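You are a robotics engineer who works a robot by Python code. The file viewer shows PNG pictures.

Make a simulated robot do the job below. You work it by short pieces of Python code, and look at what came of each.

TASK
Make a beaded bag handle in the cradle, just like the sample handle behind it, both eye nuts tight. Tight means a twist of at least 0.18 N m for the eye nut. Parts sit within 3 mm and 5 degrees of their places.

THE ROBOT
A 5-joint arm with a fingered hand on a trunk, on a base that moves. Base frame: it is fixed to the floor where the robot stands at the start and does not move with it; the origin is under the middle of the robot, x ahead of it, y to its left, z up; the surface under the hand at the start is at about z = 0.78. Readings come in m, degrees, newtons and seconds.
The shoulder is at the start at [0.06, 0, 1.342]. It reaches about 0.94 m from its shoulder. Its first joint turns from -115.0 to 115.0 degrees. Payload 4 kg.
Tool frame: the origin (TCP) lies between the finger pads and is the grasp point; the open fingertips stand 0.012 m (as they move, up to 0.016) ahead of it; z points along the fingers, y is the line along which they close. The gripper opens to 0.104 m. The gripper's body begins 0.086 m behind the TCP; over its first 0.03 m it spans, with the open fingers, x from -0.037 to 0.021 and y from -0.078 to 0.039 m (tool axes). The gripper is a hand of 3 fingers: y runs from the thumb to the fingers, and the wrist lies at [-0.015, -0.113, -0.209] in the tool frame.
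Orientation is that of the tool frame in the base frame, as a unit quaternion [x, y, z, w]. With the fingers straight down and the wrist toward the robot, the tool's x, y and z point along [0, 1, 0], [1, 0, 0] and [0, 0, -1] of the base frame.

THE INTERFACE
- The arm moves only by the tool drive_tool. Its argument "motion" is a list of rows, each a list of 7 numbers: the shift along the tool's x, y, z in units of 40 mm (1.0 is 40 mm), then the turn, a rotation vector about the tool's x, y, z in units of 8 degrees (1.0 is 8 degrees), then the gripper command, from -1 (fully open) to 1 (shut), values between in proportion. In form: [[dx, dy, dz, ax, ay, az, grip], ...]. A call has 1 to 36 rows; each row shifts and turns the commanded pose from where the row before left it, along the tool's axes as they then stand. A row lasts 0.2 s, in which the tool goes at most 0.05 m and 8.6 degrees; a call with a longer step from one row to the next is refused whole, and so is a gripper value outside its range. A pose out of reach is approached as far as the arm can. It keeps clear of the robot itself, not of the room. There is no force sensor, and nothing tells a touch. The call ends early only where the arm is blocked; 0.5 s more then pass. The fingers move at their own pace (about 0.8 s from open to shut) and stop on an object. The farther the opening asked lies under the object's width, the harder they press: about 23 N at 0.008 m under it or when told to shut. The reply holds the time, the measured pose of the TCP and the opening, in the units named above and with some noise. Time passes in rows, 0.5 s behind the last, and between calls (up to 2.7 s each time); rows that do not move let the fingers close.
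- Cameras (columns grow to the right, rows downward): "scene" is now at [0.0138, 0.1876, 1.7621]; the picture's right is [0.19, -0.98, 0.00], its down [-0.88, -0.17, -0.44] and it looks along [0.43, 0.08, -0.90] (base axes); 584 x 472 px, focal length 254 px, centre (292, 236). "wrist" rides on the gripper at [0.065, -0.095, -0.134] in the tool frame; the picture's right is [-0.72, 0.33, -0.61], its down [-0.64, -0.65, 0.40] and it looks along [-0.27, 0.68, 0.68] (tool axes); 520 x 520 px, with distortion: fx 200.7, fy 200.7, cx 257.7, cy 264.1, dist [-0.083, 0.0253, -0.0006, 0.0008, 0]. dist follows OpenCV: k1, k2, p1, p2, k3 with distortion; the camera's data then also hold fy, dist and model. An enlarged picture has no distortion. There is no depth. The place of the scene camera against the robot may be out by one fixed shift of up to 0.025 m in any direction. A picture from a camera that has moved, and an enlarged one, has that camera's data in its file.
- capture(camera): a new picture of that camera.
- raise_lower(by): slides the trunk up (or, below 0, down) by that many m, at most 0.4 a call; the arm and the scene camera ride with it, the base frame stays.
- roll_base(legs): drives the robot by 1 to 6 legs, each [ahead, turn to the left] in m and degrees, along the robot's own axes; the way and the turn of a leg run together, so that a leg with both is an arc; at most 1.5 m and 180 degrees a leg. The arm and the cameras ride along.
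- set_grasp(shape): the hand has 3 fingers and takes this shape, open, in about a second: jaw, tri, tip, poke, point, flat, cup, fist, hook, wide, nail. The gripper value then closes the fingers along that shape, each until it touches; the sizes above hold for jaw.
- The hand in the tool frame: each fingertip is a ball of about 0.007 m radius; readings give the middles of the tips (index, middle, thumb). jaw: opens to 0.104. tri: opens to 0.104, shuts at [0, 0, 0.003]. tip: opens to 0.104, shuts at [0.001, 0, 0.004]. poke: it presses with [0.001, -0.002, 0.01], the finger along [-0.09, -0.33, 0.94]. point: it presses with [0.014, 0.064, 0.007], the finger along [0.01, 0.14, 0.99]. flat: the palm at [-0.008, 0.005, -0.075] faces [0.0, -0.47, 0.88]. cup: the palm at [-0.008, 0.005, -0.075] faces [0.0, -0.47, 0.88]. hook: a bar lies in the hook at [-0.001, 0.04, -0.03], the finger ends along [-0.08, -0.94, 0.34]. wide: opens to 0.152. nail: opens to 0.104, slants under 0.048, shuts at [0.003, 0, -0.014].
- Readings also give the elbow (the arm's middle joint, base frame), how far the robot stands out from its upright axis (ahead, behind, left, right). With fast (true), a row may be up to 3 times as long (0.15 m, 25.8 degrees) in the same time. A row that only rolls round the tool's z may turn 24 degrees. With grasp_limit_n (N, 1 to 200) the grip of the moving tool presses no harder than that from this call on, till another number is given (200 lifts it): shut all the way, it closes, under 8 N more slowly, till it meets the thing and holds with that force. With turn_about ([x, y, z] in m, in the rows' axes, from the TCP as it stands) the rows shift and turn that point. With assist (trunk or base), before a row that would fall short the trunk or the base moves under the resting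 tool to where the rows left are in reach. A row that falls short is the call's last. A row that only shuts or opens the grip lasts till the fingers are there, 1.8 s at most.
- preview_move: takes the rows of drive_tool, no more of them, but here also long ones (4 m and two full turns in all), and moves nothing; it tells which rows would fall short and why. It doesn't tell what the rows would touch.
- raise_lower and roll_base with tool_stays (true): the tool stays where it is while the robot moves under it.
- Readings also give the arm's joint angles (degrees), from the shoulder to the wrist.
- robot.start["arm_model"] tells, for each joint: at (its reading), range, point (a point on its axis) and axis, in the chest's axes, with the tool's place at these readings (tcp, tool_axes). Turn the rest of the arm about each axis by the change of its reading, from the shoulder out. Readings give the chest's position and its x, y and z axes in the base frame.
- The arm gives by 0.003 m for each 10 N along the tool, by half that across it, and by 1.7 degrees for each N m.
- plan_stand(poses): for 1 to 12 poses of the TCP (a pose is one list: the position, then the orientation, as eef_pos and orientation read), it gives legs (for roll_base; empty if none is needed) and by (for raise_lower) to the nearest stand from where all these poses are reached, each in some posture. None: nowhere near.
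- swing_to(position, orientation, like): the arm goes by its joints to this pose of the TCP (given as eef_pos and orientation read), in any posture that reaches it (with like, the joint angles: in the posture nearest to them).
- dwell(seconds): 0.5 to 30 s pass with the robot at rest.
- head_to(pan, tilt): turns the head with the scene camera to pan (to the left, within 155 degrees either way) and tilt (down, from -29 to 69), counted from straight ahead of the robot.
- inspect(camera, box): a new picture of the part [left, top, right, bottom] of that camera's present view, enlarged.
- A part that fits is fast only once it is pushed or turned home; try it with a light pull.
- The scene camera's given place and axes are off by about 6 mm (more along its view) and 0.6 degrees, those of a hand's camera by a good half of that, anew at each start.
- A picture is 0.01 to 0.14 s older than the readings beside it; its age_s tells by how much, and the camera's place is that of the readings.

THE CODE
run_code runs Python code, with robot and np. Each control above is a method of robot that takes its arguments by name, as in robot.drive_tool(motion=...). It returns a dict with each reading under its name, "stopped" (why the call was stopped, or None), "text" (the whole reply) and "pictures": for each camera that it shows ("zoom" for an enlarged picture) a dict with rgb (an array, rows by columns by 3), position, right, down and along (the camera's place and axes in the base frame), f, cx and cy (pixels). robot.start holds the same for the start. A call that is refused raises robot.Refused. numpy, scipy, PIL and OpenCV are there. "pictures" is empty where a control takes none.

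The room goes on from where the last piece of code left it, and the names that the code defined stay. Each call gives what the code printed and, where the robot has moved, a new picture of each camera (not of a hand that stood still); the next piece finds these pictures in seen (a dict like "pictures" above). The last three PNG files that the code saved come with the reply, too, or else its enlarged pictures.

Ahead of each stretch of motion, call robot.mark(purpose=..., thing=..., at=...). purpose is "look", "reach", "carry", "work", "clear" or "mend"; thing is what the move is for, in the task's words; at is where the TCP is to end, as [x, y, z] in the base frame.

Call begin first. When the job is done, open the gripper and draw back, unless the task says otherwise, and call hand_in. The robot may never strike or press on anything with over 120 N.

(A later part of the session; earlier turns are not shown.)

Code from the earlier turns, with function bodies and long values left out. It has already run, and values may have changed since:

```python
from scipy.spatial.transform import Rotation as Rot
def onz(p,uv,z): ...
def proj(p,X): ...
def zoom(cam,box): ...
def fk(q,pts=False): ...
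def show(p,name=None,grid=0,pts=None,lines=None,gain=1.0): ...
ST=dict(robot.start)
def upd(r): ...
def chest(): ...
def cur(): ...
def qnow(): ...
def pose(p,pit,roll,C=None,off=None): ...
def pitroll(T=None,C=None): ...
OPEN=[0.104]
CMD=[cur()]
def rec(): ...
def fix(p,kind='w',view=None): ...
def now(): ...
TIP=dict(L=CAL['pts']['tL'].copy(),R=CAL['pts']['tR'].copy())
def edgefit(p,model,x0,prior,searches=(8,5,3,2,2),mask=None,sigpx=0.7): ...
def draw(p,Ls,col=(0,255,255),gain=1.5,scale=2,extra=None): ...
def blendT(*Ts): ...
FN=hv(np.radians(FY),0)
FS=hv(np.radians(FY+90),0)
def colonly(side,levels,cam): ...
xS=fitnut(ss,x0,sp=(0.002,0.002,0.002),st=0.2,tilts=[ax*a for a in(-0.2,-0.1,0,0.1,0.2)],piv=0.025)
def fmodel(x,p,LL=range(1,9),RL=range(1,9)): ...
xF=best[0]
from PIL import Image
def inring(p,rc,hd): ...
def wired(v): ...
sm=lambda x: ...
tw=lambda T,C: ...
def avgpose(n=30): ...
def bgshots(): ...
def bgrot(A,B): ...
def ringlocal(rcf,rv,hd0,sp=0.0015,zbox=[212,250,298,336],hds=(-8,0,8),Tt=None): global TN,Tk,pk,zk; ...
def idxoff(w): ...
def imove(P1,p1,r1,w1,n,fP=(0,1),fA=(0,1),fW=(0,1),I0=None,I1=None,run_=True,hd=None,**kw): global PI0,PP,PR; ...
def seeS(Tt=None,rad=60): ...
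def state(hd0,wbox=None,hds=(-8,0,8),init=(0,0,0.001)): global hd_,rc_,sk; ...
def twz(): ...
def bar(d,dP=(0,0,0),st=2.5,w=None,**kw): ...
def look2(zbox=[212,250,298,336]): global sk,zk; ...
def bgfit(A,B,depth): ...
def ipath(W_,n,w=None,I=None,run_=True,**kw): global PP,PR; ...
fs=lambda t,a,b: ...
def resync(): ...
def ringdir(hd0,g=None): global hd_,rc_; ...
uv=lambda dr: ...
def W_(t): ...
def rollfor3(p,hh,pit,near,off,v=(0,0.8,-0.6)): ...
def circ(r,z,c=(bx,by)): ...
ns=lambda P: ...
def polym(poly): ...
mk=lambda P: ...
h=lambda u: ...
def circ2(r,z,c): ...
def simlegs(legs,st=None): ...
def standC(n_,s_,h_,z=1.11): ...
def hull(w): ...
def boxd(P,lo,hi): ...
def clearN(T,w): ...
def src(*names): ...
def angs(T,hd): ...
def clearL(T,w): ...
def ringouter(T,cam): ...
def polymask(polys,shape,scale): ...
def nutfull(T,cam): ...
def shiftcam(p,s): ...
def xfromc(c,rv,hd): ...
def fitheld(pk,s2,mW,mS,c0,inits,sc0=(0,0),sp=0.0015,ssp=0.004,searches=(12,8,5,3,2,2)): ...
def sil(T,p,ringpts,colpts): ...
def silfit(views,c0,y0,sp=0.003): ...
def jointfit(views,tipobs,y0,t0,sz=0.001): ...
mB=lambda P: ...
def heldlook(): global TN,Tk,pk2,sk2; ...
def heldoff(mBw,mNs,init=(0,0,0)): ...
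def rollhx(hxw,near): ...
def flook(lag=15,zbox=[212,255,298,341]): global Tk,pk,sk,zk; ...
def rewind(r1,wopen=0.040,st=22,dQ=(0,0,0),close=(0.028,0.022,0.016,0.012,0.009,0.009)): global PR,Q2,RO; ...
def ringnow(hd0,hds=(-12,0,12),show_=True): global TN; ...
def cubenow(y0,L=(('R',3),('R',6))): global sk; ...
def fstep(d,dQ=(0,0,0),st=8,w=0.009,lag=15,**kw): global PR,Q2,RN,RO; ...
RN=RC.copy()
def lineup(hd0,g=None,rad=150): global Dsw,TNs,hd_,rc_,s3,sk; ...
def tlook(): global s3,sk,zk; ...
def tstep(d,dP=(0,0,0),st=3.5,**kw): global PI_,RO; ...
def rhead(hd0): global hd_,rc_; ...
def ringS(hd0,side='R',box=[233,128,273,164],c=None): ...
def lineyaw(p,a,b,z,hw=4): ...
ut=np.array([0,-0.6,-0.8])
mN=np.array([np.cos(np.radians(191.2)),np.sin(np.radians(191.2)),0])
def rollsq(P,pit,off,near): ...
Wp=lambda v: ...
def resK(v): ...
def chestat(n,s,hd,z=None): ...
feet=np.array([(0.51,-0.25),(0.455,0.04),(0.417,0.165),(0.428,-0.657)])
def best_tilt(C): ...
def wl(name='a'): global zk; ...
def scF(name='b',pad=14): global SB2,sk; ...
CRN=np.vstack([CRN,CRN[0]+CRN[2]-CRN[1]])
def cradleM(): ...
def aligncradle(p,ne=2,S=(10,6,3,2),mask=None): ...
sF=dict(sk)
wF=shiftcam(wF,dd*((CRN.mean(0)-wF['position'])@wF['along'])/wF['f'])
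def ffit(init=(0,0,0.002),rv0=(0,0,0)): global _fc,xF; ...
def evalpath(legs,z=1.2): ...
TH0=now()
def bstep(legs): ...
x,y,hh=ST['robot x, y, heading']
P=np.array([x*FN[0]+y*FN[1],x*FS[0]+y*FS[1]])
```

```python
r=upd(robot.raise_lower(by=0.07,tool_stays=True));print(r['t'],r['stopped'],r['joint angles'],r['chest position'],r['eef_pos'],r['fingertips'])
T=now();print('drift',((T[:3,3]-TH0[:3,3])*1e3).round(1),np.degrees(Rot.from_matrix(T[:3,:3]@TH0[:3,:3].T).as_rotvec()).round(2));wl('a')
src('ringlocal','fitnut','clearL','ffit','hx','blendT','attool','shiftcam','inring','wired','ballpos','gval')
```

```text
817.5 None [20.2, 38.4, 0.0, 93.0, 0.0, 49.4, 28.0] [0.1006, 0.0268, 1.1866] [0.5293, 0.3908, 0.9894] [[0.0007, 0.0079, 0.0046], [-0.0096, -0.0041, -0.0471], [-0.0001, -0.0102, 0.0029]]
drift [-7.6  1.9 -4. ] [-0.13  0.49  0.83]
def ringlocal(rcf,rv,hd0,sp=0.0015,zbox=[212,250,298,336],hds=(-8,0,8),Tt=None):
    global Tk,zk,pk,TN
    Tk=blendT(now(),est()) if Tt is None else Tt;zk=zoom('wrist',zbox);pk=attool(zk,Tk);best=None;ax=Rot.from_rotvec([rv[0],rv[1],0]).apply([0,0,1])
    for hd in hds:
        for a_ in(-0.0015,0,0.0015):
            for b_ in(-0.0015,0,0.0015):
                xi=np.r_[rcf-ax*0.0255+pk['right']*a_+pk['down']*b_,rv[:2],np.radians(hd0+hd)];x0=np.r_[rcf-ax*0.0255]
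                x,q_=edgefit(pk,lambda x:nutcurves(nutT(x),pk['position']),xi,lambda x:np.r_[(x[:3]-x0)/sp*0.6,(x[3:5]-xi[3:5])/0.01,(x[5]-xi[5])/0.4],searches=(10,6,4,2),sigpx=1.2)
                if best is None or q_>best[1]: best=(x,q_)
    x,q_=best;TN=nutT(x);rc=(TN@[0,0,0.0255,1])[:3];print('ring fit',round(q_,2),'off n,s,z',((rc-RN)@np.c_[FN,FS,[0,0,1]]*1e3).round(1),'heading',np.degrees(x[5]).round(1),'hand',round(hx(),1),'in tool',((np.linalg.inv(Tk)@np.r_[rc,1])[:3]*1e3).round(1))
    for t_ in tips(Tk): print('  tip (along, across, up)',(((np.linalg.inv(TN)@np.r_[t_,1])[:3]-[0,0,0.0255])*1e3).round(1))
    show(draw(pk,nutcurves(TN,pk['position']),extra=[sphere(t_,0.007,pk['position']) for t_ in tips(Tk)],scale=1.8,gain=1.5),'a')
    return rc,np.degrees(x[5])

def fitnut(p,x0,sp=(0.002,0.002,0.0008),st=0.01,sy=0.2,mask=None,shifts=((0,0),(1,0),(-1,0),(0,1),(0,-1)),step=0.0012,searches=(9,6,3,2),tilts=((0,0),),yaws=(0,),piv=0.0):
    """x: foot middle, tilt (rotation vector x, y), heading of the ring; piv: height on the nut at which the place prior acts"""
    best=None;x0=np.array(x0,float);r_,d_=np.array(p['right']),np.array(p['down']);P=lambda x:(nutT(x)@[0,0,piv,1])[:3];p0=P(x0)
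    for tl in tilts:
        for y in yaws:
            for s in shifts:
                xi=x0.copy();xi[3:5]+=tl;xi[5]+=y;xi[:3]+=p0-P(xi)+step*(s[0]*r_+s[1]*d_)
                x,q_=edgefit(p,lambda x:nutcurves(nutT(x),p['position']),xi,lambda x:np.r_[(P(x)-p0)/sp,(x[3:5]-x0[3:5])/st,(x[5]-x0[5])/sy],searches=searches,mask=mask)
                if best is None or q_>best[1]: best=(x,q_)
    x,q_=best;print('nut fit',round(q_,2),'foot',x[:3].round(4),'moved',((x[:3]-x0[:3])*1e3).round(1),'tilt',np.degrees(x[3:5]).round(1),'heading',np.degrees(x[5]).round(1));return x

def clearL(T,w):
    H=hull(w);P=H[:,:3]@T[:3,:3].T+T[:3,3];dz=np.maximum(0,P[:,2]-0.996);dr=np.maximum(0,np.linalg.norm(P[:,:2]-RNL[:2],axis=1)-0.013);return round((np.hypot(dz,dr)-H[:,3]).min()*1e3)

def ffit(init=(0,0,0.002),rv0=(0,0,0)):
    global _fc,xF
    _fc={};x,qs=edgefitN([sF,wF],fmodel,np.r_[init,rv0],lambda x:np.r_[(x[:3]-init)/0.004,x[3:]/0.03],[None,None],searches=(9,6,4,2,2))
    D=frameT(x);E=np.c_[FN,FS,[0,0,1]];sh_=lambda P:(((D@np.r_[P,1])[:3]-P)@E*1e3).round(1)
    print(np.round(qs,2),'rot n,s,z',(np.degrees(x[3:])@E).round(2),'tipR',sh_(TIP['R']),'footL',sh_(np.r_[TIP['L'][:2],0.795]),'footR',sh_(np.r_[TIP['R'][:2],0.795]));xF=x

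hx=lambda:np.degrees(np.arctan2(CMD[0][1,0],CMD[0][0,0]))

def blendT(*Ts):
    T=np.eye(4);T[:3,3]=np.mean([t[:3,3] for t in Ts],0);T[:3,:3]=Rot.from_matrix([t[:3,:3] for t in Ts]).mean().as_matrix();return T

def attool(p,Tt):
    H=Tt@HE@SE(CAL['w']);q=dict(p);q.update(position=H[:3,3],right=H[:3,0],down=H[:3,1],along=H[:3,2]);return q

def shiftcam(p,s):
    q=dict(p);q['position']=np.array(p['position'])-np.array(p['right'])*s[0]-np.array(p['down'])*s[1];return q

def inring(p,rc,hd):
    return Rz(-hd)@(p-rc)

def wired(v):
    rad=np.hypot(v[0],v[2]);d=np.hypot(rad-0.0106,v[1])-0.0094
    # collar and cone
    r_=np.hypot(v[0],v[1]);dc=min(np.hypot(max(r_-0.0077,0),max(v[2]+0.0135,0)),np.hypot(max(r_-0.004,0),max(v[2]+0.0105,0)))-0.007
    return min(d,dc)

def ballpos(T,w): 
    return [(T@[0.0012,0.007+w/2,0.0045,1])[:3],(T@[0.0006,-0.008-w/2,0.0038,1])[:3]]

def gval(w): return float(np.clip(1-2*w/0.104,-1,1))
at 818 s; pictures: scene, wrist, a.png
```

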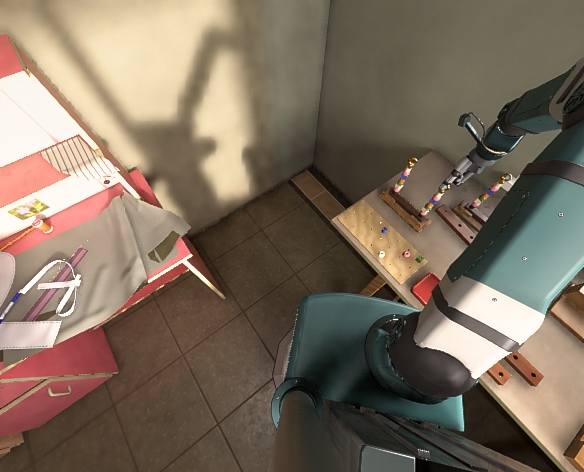

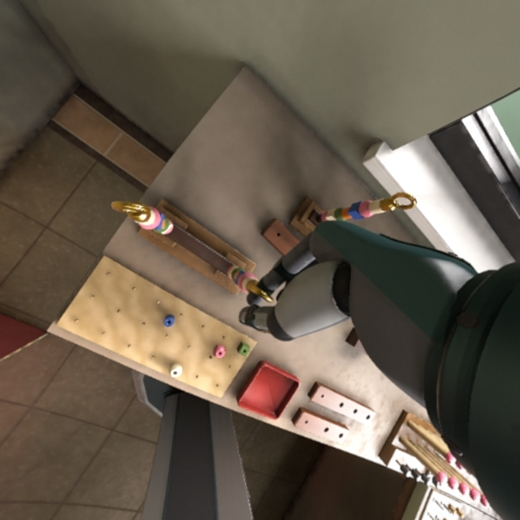

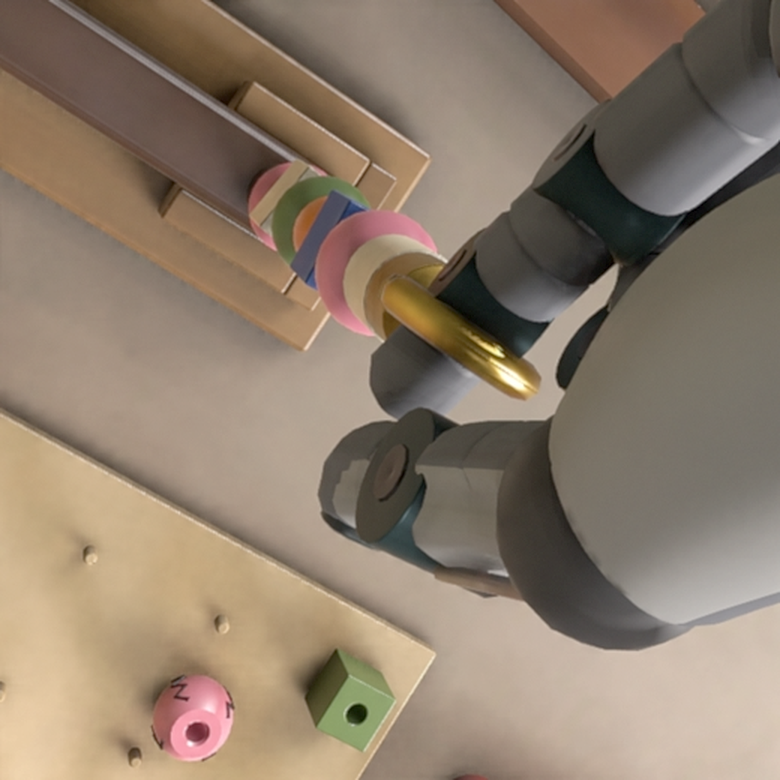

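```python
Tn=[now() for _ in range(4)];CMD[0]=blendT(*Tn,cur(),cur());rec();PP,PR=pitroll(CMD[0]);print(PP,PR,CMD[0][:3,3],OPEN[0],RN)
Tf=chest()@fk(qnow());print('fk',Tf[:3,3])
ringlocal(np.array([0.546,0.391,0.9835]),(0,0),101,Tt=CMD[0])
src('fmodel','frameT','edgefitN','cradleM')
print(CRN)
```

```text
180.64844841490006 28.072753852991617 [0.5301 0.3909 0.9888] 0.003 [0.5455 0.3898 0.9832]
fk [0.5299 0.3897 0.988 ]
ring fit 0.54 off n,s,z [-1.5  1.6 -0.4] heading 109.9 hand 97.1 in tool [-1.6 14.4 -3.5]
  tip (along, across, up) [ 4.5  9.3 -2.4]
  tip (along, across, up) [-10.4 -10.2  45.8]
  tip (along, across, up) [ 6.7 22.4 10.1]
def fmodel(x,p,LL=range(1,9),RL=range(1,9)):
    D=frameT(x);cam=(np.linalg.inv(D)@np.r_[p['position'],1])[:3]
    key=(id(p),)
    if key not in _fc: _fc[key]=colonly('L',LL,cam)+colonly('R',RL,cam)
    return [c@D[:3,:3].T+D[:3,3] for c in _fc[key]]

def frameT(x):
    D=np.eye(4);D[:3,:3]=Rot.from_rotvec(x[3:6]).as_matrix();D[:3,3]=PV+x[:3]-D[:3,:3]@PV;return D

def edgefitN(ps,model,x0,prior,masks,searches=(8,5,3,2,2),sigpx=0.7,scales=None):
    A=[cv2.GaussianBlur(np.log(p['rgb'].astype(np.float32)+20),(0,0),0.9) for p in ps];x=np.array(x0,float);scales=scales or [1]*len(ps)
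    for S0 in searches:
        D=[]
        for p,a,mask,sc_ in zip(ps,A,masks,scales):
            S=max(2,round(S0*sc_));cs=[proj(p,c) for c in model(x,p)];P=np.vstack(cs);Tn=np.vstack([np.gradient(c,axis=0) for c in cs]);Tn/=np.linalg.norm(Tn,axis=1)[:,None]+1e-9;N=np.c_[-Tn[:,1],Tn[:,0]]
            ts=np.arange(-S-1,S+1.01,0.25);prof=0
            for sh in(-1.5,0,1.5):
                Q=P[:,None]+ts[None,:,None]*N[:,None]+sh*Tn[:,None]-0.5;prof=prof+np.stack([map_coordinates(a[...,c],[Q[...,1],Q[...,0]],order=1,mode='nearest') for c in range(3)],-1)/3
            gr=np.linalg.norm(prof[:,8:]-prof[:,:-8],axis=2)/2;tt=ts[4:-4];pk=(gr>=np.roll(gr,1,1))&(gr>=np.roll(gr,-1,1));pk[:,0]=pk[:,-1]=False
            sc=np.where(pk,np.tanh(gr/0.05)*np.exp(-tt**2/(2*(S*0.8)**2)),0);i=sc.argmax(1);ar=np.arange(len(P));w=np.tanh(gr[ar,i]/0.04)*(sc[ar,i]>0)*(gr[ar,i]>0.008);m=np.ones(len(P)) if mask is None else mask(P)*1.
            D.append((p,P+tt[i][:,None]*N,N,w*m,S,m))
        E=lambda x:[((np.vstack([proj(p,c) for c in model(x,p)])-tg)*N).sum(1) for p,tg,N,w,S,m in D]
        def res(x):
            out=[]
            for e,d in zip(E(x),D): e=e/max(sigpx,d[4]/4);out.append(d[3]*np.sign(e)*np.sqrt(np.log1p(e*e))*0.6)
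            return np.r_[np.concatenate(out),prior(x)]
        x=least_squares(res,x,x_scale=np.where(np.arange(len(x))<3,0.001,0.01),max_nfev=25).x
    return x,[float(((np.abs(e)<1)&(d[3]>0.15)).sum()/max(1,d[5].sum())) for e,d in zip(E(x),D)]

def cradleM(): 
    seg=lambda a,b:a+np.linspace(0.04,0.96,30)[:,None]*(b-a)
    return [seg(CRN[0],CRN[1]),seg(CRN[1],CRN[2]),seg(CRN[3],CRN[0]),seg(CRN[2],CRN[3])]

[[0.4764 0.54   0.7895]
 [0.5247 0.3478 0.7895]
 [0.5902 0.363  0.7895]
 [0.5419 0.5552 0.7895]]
at 818 s; pictures: a.png
```

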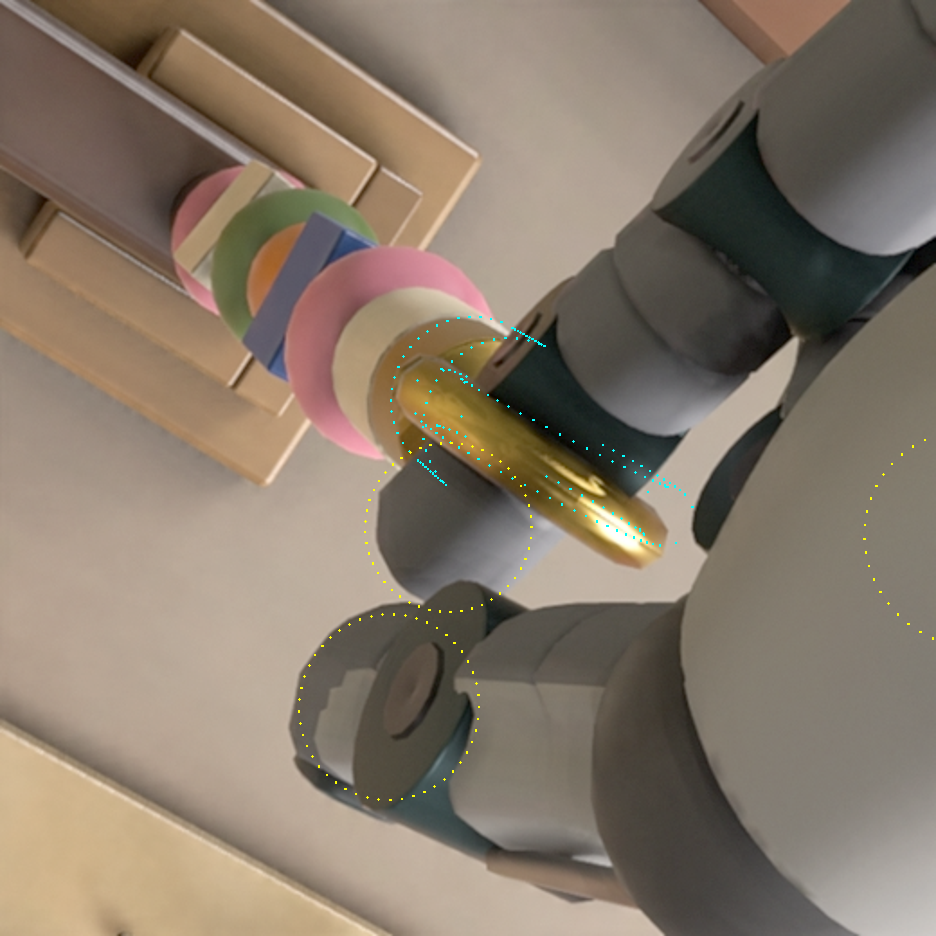

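```python
def camfix(p,M,rng=0.006):
    r_,d_=np.array(p['right']),np.array(p['down']);best=None
    for a in np.linspace(-rng,rng,5):
        for b in np.linspace(-rng,rng,5):
            x,q_=edgefit(p,lambda x:[c+r_*x[0]+d_*x[1] for c in M],[a,b],lambda x:x/0.03,searches=(5,3,2))
            if best is None or q_>best[1]: best=(x,q_)
    return best
def boxof(p,P,pad):
    U=proj(p,np.array(P));lo,hi=U.min(0)-pad,U.max(0)+pad;c=(lo+hi)/2;hw=(hi-lo).max()/2;return [int(c[0]-hw),int(c[1]-hw),int(c[0]+hw),int(c[1]+hw)]
def bothF(wr=True):
    global sF,wF
    P=np.r_[CRN,[np.r_[TIP[s_][:2],1.0] for s_ in 'LR']]
    sc=fix(robot.capture(camera='scene')['pictures']['scene'],'s');s0=fix(zoom('scene',boxof(sc,P,6)),'s');x,q_=camfix(s0,cradleM());sF=shiftcam(s0,x);print('scene shift',(x*1e3).round(1),round(q_,2))
    if wr:
        wc=fix(robot.capture(camera='wrist')['pictures']['wrist'],'w');w0=fix(zoom('wrist',boxof(wc,P,6)),'w');x,q_=camfix(w0,cradleM());wF=shiftcam(w0,x);print('wrist shift',(x*1e3).round(1),round(q_,2))
bothF()
ffit((0,0,0))
show(draw(sF,fmodel(xF,sF)+cradleM(),scale=1.7,gain=1.4),'b');show(draw(wF,fmodel(xF,wF)+cradleM(),scale=1.7,gain=1.4),'c')
ringlocal(np.array([0.542,0.391,0.9825]),(0,-0.02),101,Tt=CMD[0],hds=(-4,0,4))
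```

```text
scene shift [-1.4  0.7] 0.73
wrist shift [-5.8 -2.1] 0.68
[0.21 0.51] rot n,s,z [ 1.18 -0.07 -0.07] tipR [-0.9 -2.2 -0.9] footL [-0.5  1.4  1.7] footR [-0.6  1.4 -0.9]
ring fit 0.61 off n,s,z [-2.9  4.2  2.3] heading 103.3 hand 97.1 in tool [ 0.8 11.4 -4.5]
  tip (along, across, up) [ 0.7  8.4 -5. ]
  tip (along, across, up) [-11.6 -13.4  43. ]
  tip (along, across, up) [ 1.5 21.4  7.7]
at 818 s; pictures: b.png, c.png, a.png
```

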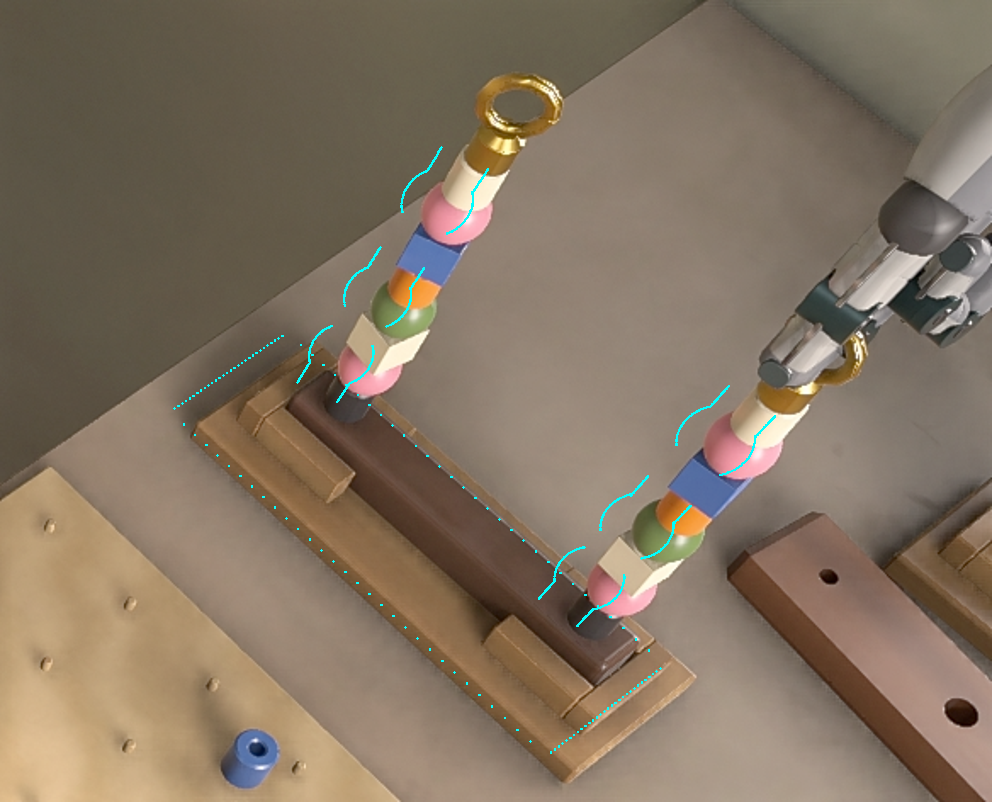

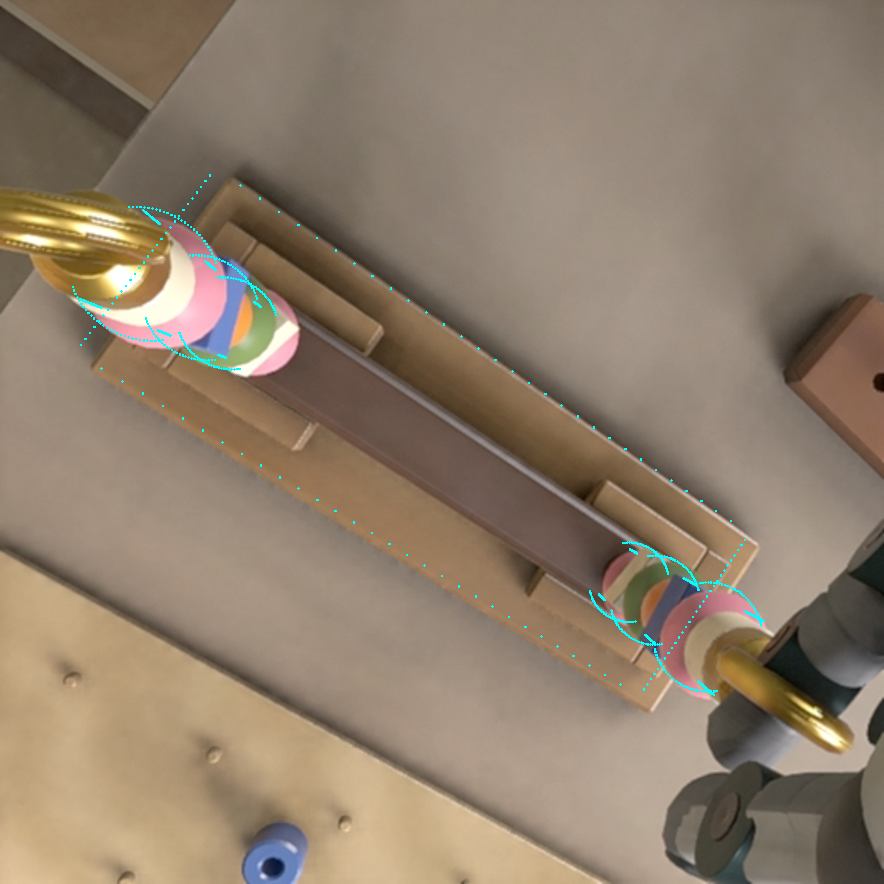

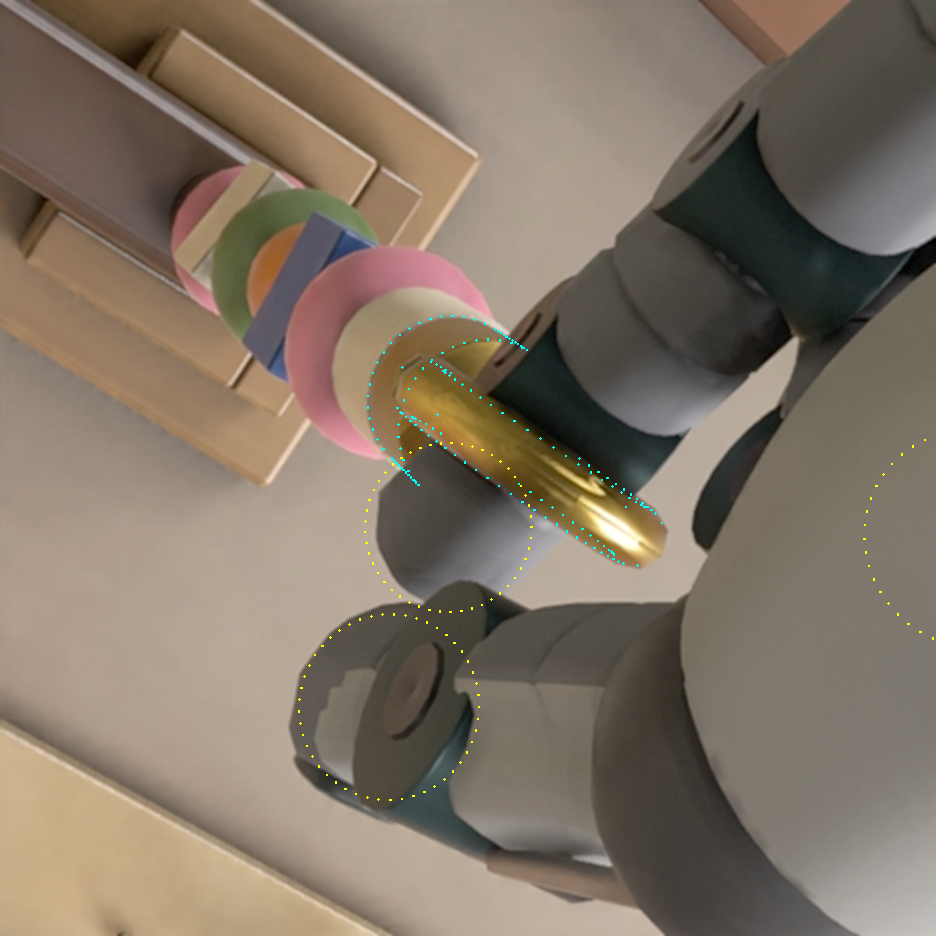

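```python
def camfix(p,M,rng=0.016,c0=(0,0),n=9):
    r_,d_=np.array(p['right']),np.array(p['down']);best=None
    for a in np.linspace(-rng,rng,n)+c0[0]:
        for b in np.linspace(-rng,rng,n)+c0[1]:
            x,q_=edgefit(p,lambda x:[c+r_*x[0]+d_*x[1] for c in M],[a,b],lambda x:x/0.06,searches=(5,3,2))
            if best is None or q_>best[1]: best=(x,q_)
    return best
bothF()
ffit((0,0,0))
show(draw(sF,fmodel(xF,sF)+cradleM(),scale=1.7,gain=1.4),'b');show(draw(wF,fmodel(xF,wF)+cradleM(),scale=1.7,gain=1.4),'c')
```

```text
scene shift [10.4  4.3] 0.77
wrist shift [-3.9 -0.8] 0.67
[0.69 0.37] rot n,s,z [-0.54 -0.37 -0.05] tipR [-1.2  2.3  0.8] footL [ 0.   0.6 -0.4] footR [-0.1  0.6  0.8]
at 818 s; pictures: b.png, c.png
```

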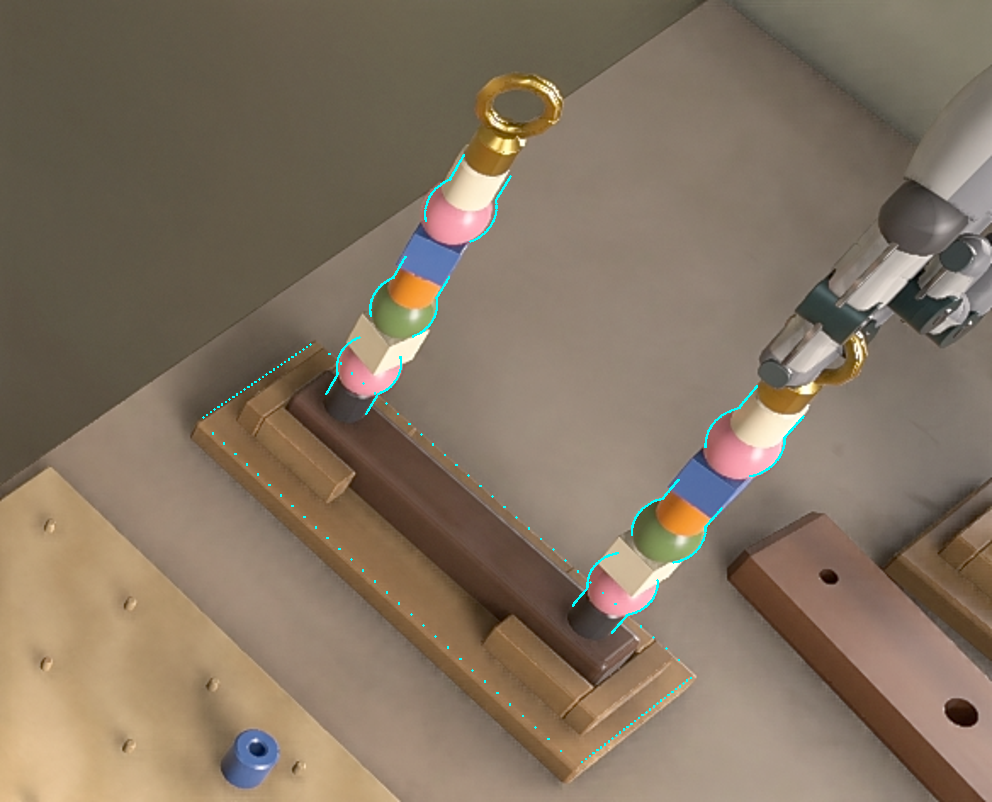

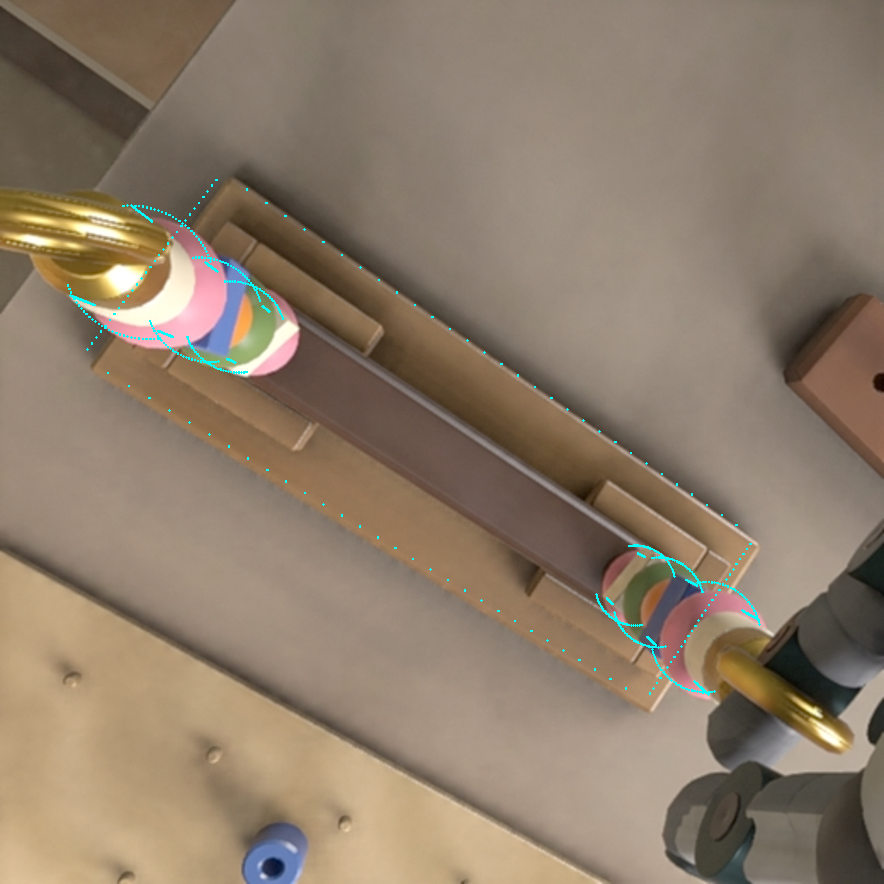

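```python
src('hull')
wc=fix(robot.capture(camera='wrist')['pictures']['wrist'],'w');sc=fix(robot.capture(camera='scene')['pictures']['scene'],'s')
E=np.c_[FN,FS,[0,0,1]]
print('table corner',onz(wc,(245,67),0.78)@E, onz(wc,(355,165),0.78)@E)
print('sample ring',onz(wc,(403,201),0.983),onz(wc,(403,201),0.983)@E,'foot',onz(wc,(312,217),0.80),onz(wc,(312,217),0.80)@E)
print('our ring',np.array([0.546,0.39,0.984])@E)
show(np.array(Image.fromarray(wc['rgb']).resize((1040,1040),Image.LANCZOS)),'a')
z=zoom('scene',[380,90,584,294]);show(z['rgb'],'b')
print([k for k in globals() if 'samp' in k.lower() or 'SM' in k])
```

```text
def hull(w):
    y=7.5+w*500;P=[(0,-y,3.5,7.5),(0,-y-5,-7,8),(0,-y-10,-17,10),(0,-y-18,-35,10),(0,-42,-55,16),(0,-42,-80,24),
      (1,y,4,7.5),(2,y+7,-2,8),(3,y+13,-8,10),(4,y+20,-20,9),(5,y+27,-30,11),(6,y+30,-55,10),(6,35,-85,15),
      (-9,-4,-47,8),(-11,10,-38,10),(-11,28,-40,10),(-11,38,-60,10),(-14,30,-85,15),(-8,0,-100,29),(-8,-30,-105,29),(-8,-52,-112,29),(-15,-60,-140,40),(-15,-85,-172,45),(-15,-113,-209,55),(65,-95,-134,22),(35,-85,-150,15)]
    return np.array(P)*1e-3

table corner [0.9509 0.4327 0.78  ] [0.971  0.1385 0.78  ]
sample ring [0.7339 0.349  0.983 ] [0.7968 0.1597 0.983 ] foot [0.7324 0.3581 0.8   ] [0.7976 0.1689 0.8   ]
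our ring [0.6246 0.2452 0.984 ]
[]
at 818 s; pictures: a.png, b.png
```

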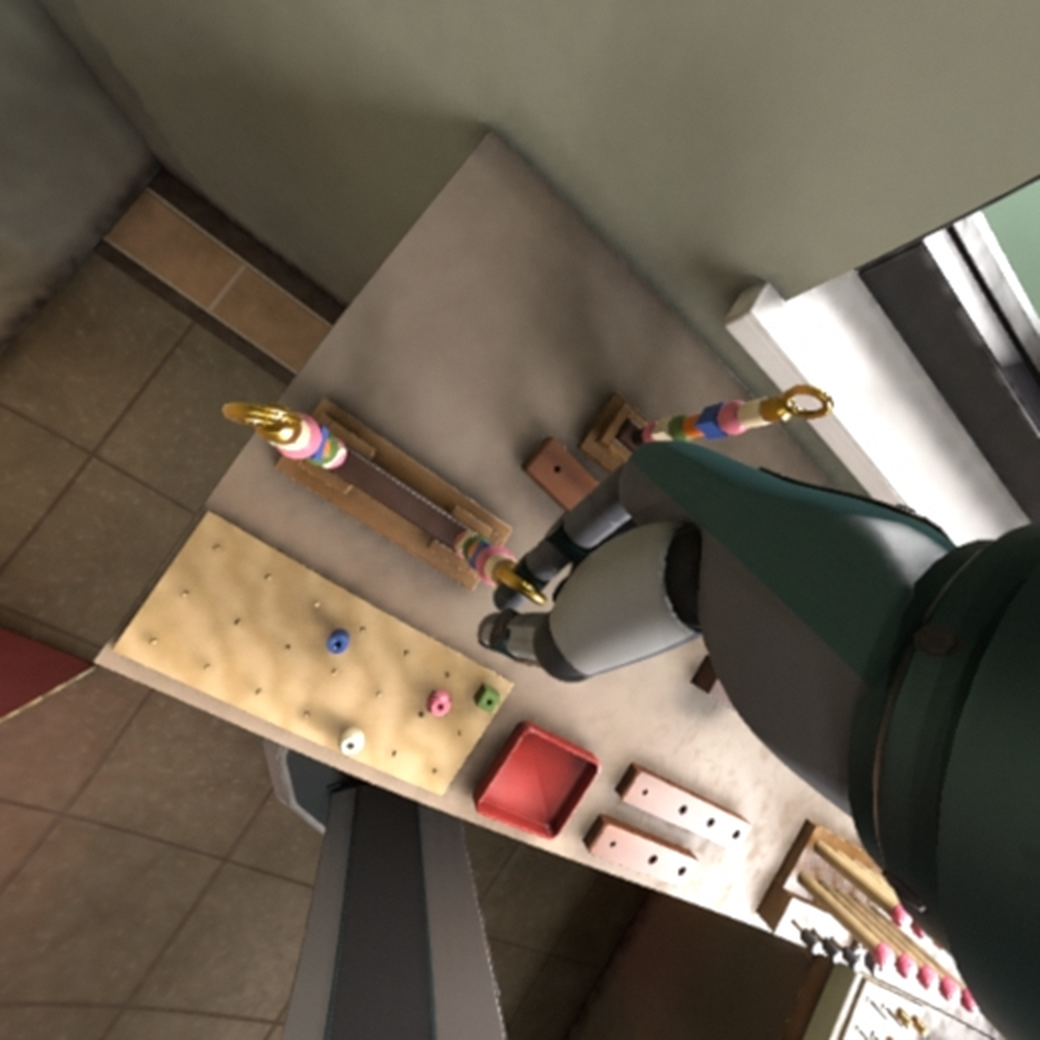

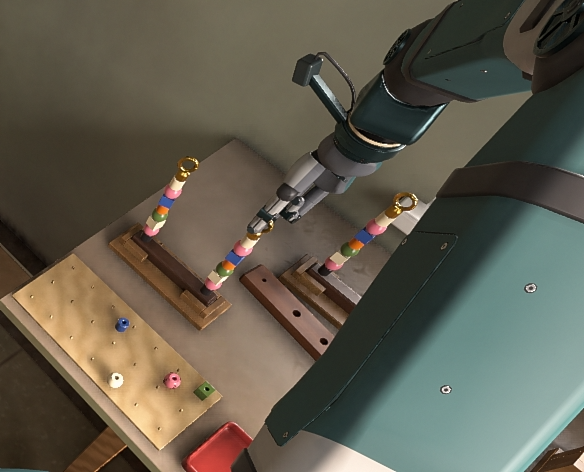

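```python
IRG=np.array([0.0008,0.0112,-0.0047]);Pa=(CMD[0]@np.r_[IRG,1])[:3];SRING=np.array([0.7335,0.352,0.983])
def clearS(T,w):
    H=hull(w);P=H[:,:3]@T[:3,:3].T+T[:3,3];dz=np.maximum(0,P[:,2]-0.996);dr=np.maximum(0,np.linalg.norm(P[:,:2]-SRING[:2],axis=1)-0.013);return round((np.hypot(dz,dr)-H[:,3]).min()*1e3),round(((P@FN)+H[:,3]).max(),3)
for pit in(190,200,210,216,220,222):
    ro=rollsq(Pa,pit,IRG,28);T,q,ok=pose(Pa,pit,ro,off=IRG);print(pit,round(ro,1),ok,q.round(0),'tilt',round(np.degrees(np.arcsin(-(T[:3,:3]@ut)@mN)),1),clearS(T,0.012),clearL(T,0.012))
p0_,r0_=PP,PR;Pb=Pa+FN*0.0015-FS*0.0015;r1_=rollsq(Pb,201,IRG,28)
robot.mark(purpose='mend',thing='right eye nut',at=pose(Pb,201,r1_,off=IRG)[0][:3,3].round(3).tolist())
ipath(lambda t:(Pa+(Pb-Pa)*sm(t),p0_+(201-p0_)*sm(t),r0_+(r1_-r0_)*sm(t),0.003),10,I=IRG);wl('a');scF('b')
```

```text
190 24.4 True [20. 45. 82. 63. 24.] tilt 9.3 (104, np.float64(0.737)) 97
200 25.4 True [20. 52. 70. 77. 25.] tilt 18.3 (98, np.float64(0.774)) 96
210 27.2 True [20. 61. 57. 92. 27.] tilt 27.3 (93, np.float64(0.807)) 93
216 28.7 True [ 20.  67.  47. 102.  29.] tilt 32.6 (88, np.float64(0.826)) 91
220 30.0 True [ 20.  72.  40. 108.  30.] tilt 36.1 (85, np.float64(0.837)) 90
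222 30.8 True [ 20.  75.  35. 112.  31.] tilt 37.9 (84, np.float64(0.843)) 89
t 819.9 None open 0.0035 [20.4, 53.5, 0.0, 68.5, 0.0, 79.2, 25.3] tips [[0.6, 8.6, 4.4], [-0.1, -10.2, 2.9]] cam-cmd [ 0.1 -0.1  0.1] eef-cmd [-0.5 -0.2  0.9] hx 101.2
frame (right, down mm) L1: [-3.  -0.5] L5: [-0.3 -0.1] R1: [3.1 4.4] R5: [3.9 2.9]
at 820 s; pictures: scene, wrist, a.png, b.png
```

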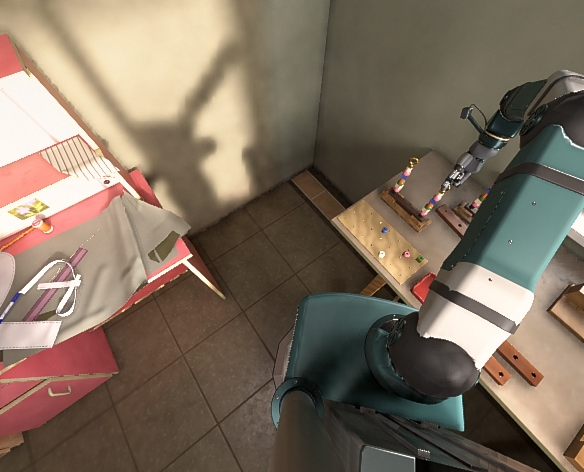

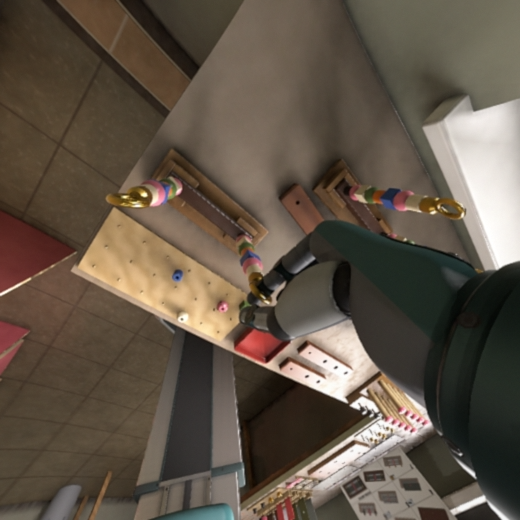

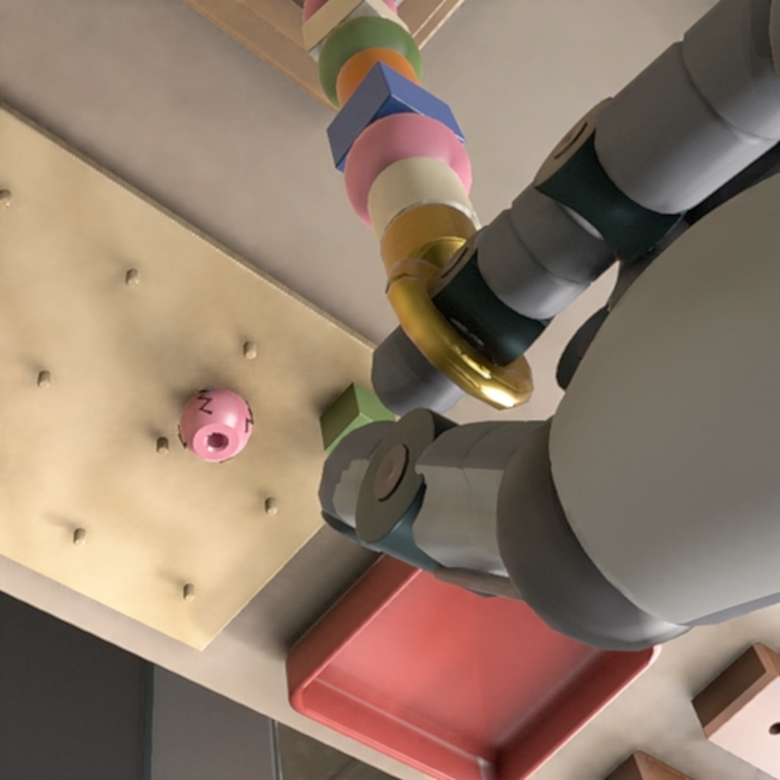

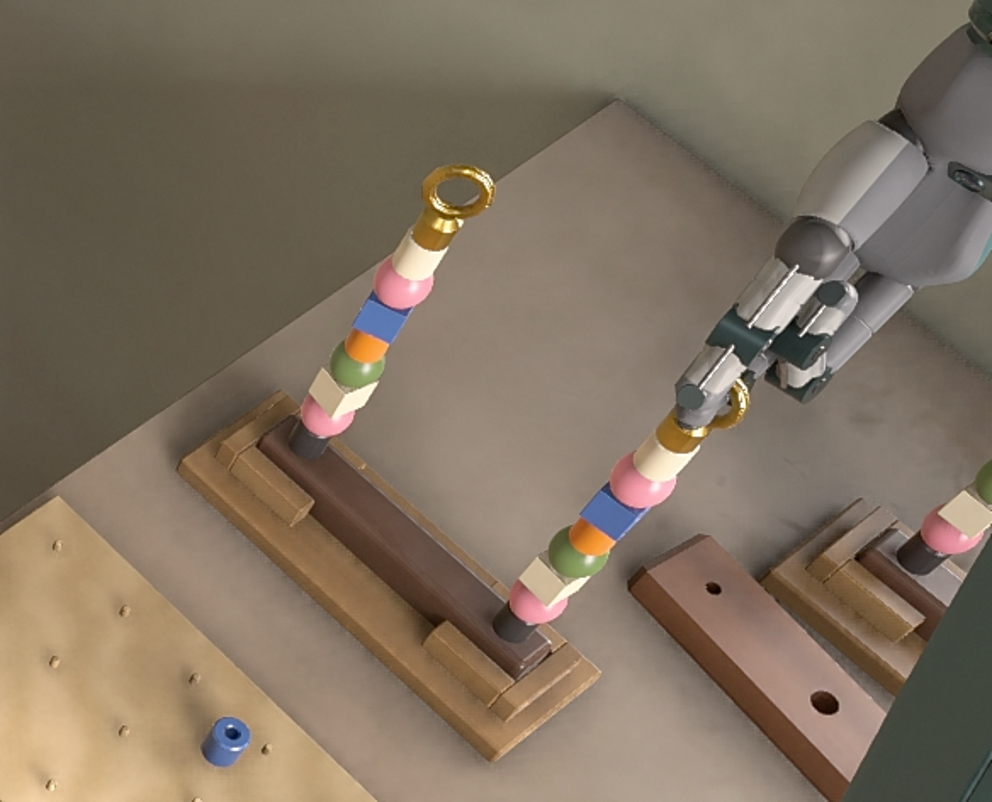

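```python
def bothF(wr=True,rng=0.004,n=3):
    global sF,wF,SSH,WSH
    P=np.r_[CRN,[np.r_[TIP[s_][:2],1.0] for s_ in 'LR']]
    sc=fix(robot.capture(camera='scene')['pictures']['scene'],'s');s0=fix(zoom('scene',boxof(sc,P,9)),'s');x,q_=camfix(s0,cradleM(),rng,SSH,n);sF=shiftcam(s0,x);print('scene shift',(x*1e3).round(1),round(q_,2))
    if wr:
        wc=fix(robot.capture(camera='wrist')['pictures']['wrist'],'w');w0=fix(zoom('wrist',boxof(wc,P,6)),'w');x,q_=camfix(w0,cradleM(),0.008,(0,0),5);wF=shiftcam(w0,x);print('wrist shift',(x*1e3).round(1),round(q_,2))
SSH=(0.0104,0.0043)
bothF();ffit((0,0,0))
show(draw(sF,fmodel(xF,sF)+cradleM(),scale=1.7,gain=1.4),'b');show(draw(wF,fmodel(xF,wF)+cradleM(),scale=1.7,gain=1.4),'c')
ringlocal((CMD[0]@np.r_[IRG,1])[:3],(0,0),102,Tt=CMD[0],hds=(-4,0,4))
```

```text
scene shift [5.7 7.8] 0.82
wrist shift [3.8 9.7] 0.68
[0.75 0.43] rot n,s,z [-0.44 -0.14 -0.5 ] tipR [-1.1  0.4  7.7] footL [ 0.4 -1.   6.8] footR [-0.7 -1.   7.7]
ring fit 0.6 off n,s,z [-1.   2.7  1.9] heading 102.8 hand 101.2 in tool [ 0.9 11.9 -4.7]
  tip (along, across, up) [-0.4  9.4 -2.2]
  tip (along, across, up) [ -5.6 -26.1  38.1]
  tip (along, across, up) [ 1.6 18.6 14.1]
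at 820 s; pictures: b.png, c.png, a.png
```

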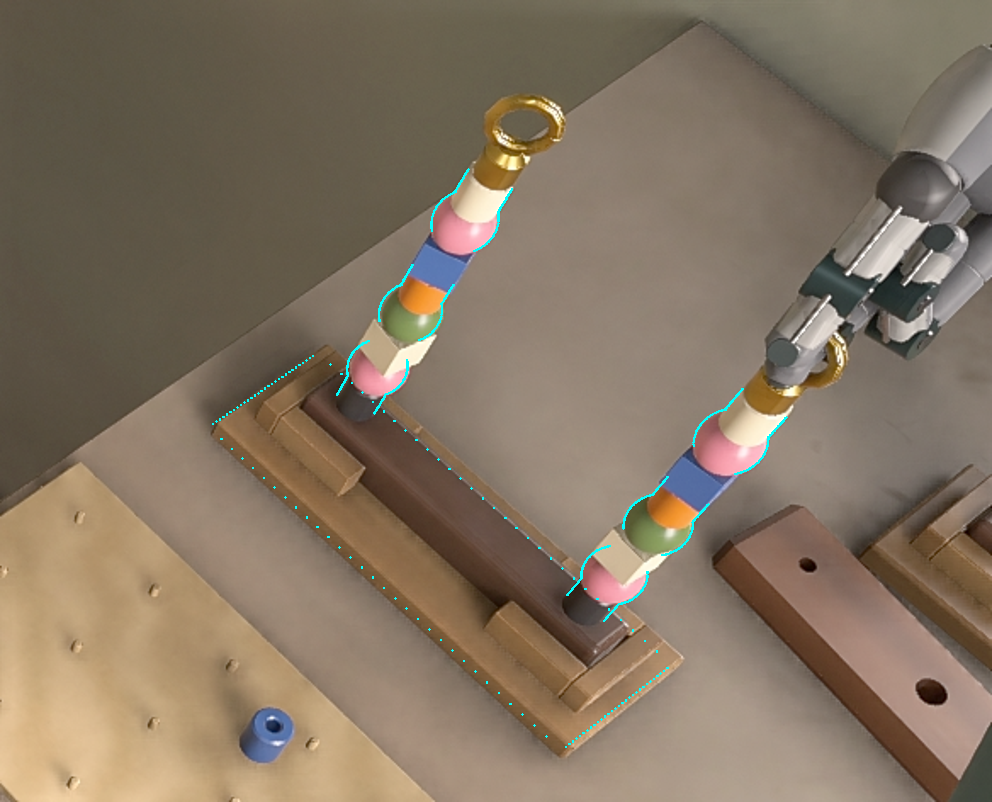

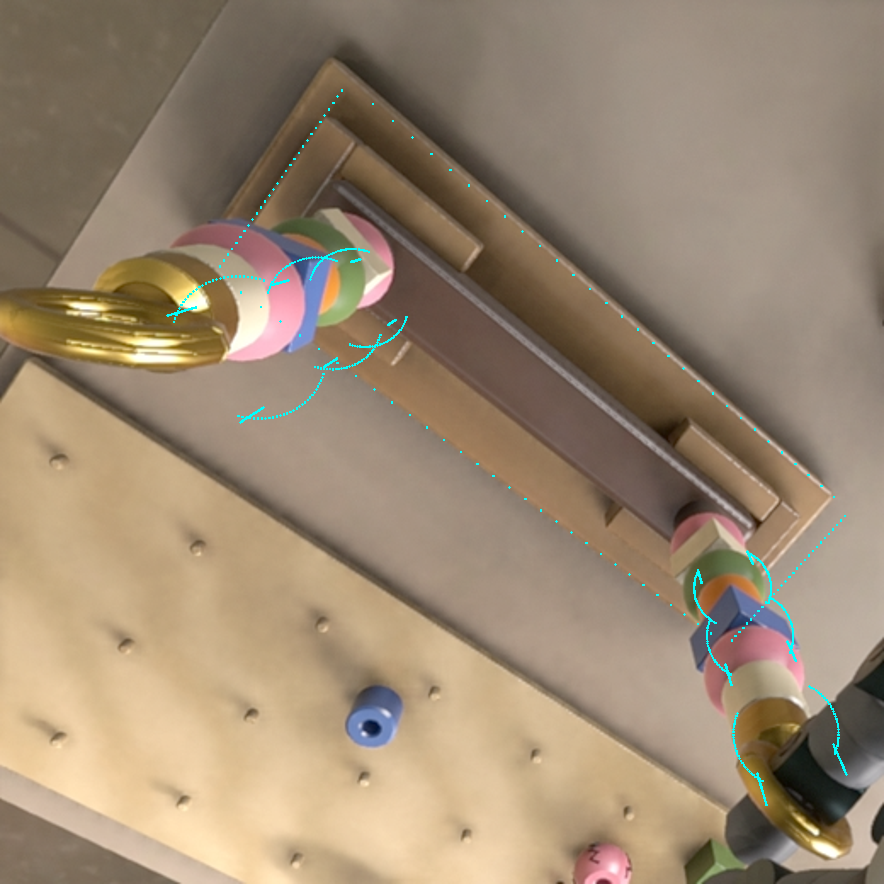

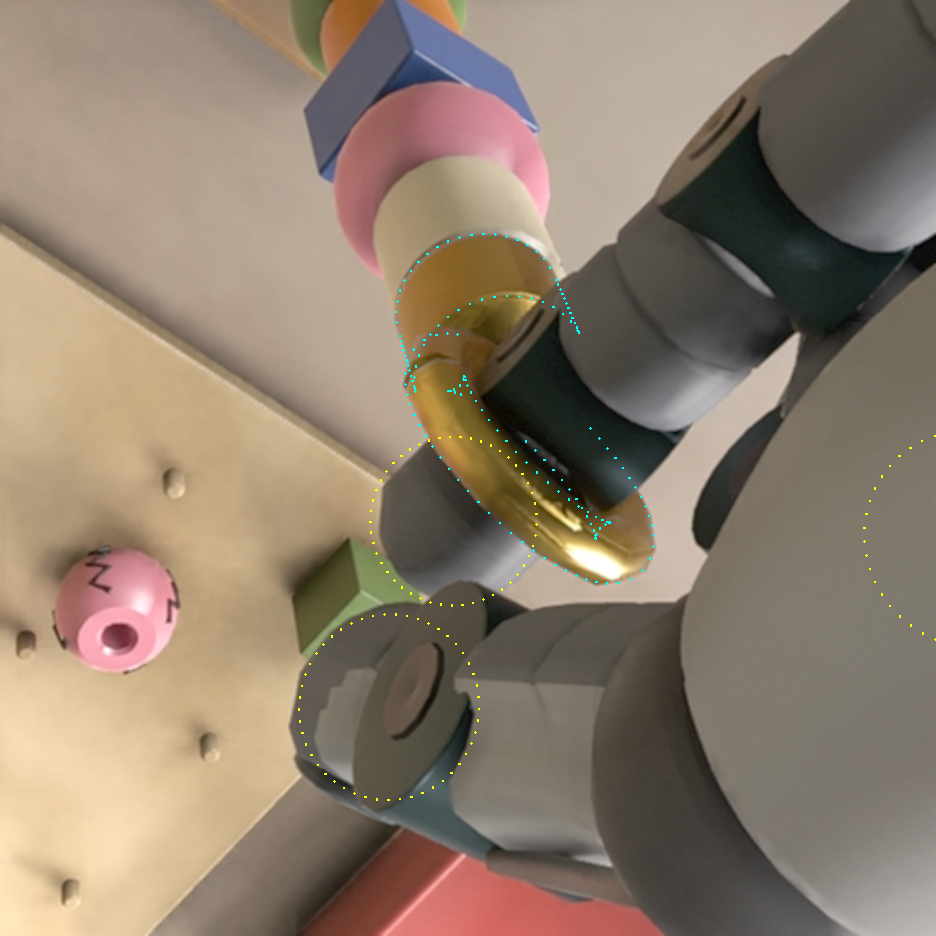

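```python
BX=boxof(fix(robot.capture(camera='scene')['pictures']['scene'],'s'),np.r_[CRN,[np.r_[TIP[s_][:2],1.0] for s_ in 'LR']],9)
def sfit(name='b'):
    global sF,xS
    s0=fix(zoom('scene',BX),'s');x,q_=edgefit(s0,lambda x:[c+np.array(s0['right'])*x[0]+np.array(s0['down'])*x[1] for c in cradleM()],SSH,lambda x:(x-SSH)/0.004,searches=(4,3,2));sF=shiftcam(s0,x);out=[]
    for s_,lv in(('L',(1,2)),('L',(7,8)),('R',(1,2)),('R',(7,8))):
        M=colonly(s_,lv,sF['position']);r_,d_=np.array(sF['right']),np.array(sF['down'])
        b=max((edgefit(sF,lambda x:[c+r_*x[0]+d_*x[1] for c in M],[a,b],lambda x:x/0.02,searches=(3,2)) for a in(-0.002,0,0.002,0.004) for b in(-0.003,-0.001,0.001)),key=lambda o:o[1]);out.append(f'{s_}{lv[0]} {(b[0]*1e3).round(1)}')
    print('shift',(x*1e3).round(1),round(q_,2),*out);show(draw(sF,[],scale=1.7,gain=1.4),name)
sfit()
IRG=np.array([0.0009,0.0119,-0.0047]);Pa=(CMD[0]@np.r_[IRG,1])[:3];Pb=Pa+FN*0.001-FS*0.0007
p0_,r0_=PP,PR;Iw=lambda w:IRG+np.array([-0.135,1,0])*(w-0.003)/2;r1_=rollsq(Pb,221,Iw(0.012),30);wt=lambda t:0.003+0.009*sm(np.clip((t-0.35)/0.55,0,1))
ipath(lambda t:(Pa+(Pb-Pa)*sm(t),p0_+(221-p0_)*sm(t),r0_+(r1_-r0_)*sm(t),wt(t)),12,I=lambda t:Iw(wt(t)))
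sfit();ringlocal((CMD[0]@np.r_[Iw(0.012),1])[:3],(0,0),102,Tt=CMD[0],hds=(-4,0,4))
```

```text
shift [10.1  4.5] 0.72 L1 [-0.5 -0.9] L7 [-1.9 -1.2] R1 [-0.5 -0.9] R7 [-1.4 -0.3]
t 822.9 None open 0.0121 [20.3, 73.6, 0.0, 36.4, 0.0, 111.0, 30.2] tips [[0.1, 11.8, 4.5], [-0.3, -13.5, 2.8]] cam-cmd [2.2 1.4 0.3] eef-cmd [-0.6 -0.5  1.1] hx 101.2
shift [10.3  4.4] 0.78 L1 [-2.1  0.7] L7 [-1. -1.] R1 [-0.3 -0.9] R7 [-0.3 -0.4]
ring fit 0.59 off n,s,z [0.7 1.6 0.1] heading 102.1 hand 101.2 in tool [ 0.5 18.4 -4.9]
  tip (along, across, up) [ 1.  10.9  3.6]
  tip (along, across, up) [  0.7 -34.2  34.9]
  tip (along, across, up) [ 8.7 16.2 27.1]
at 823 s; pictures: scene, wrist, b.png, a.png
```

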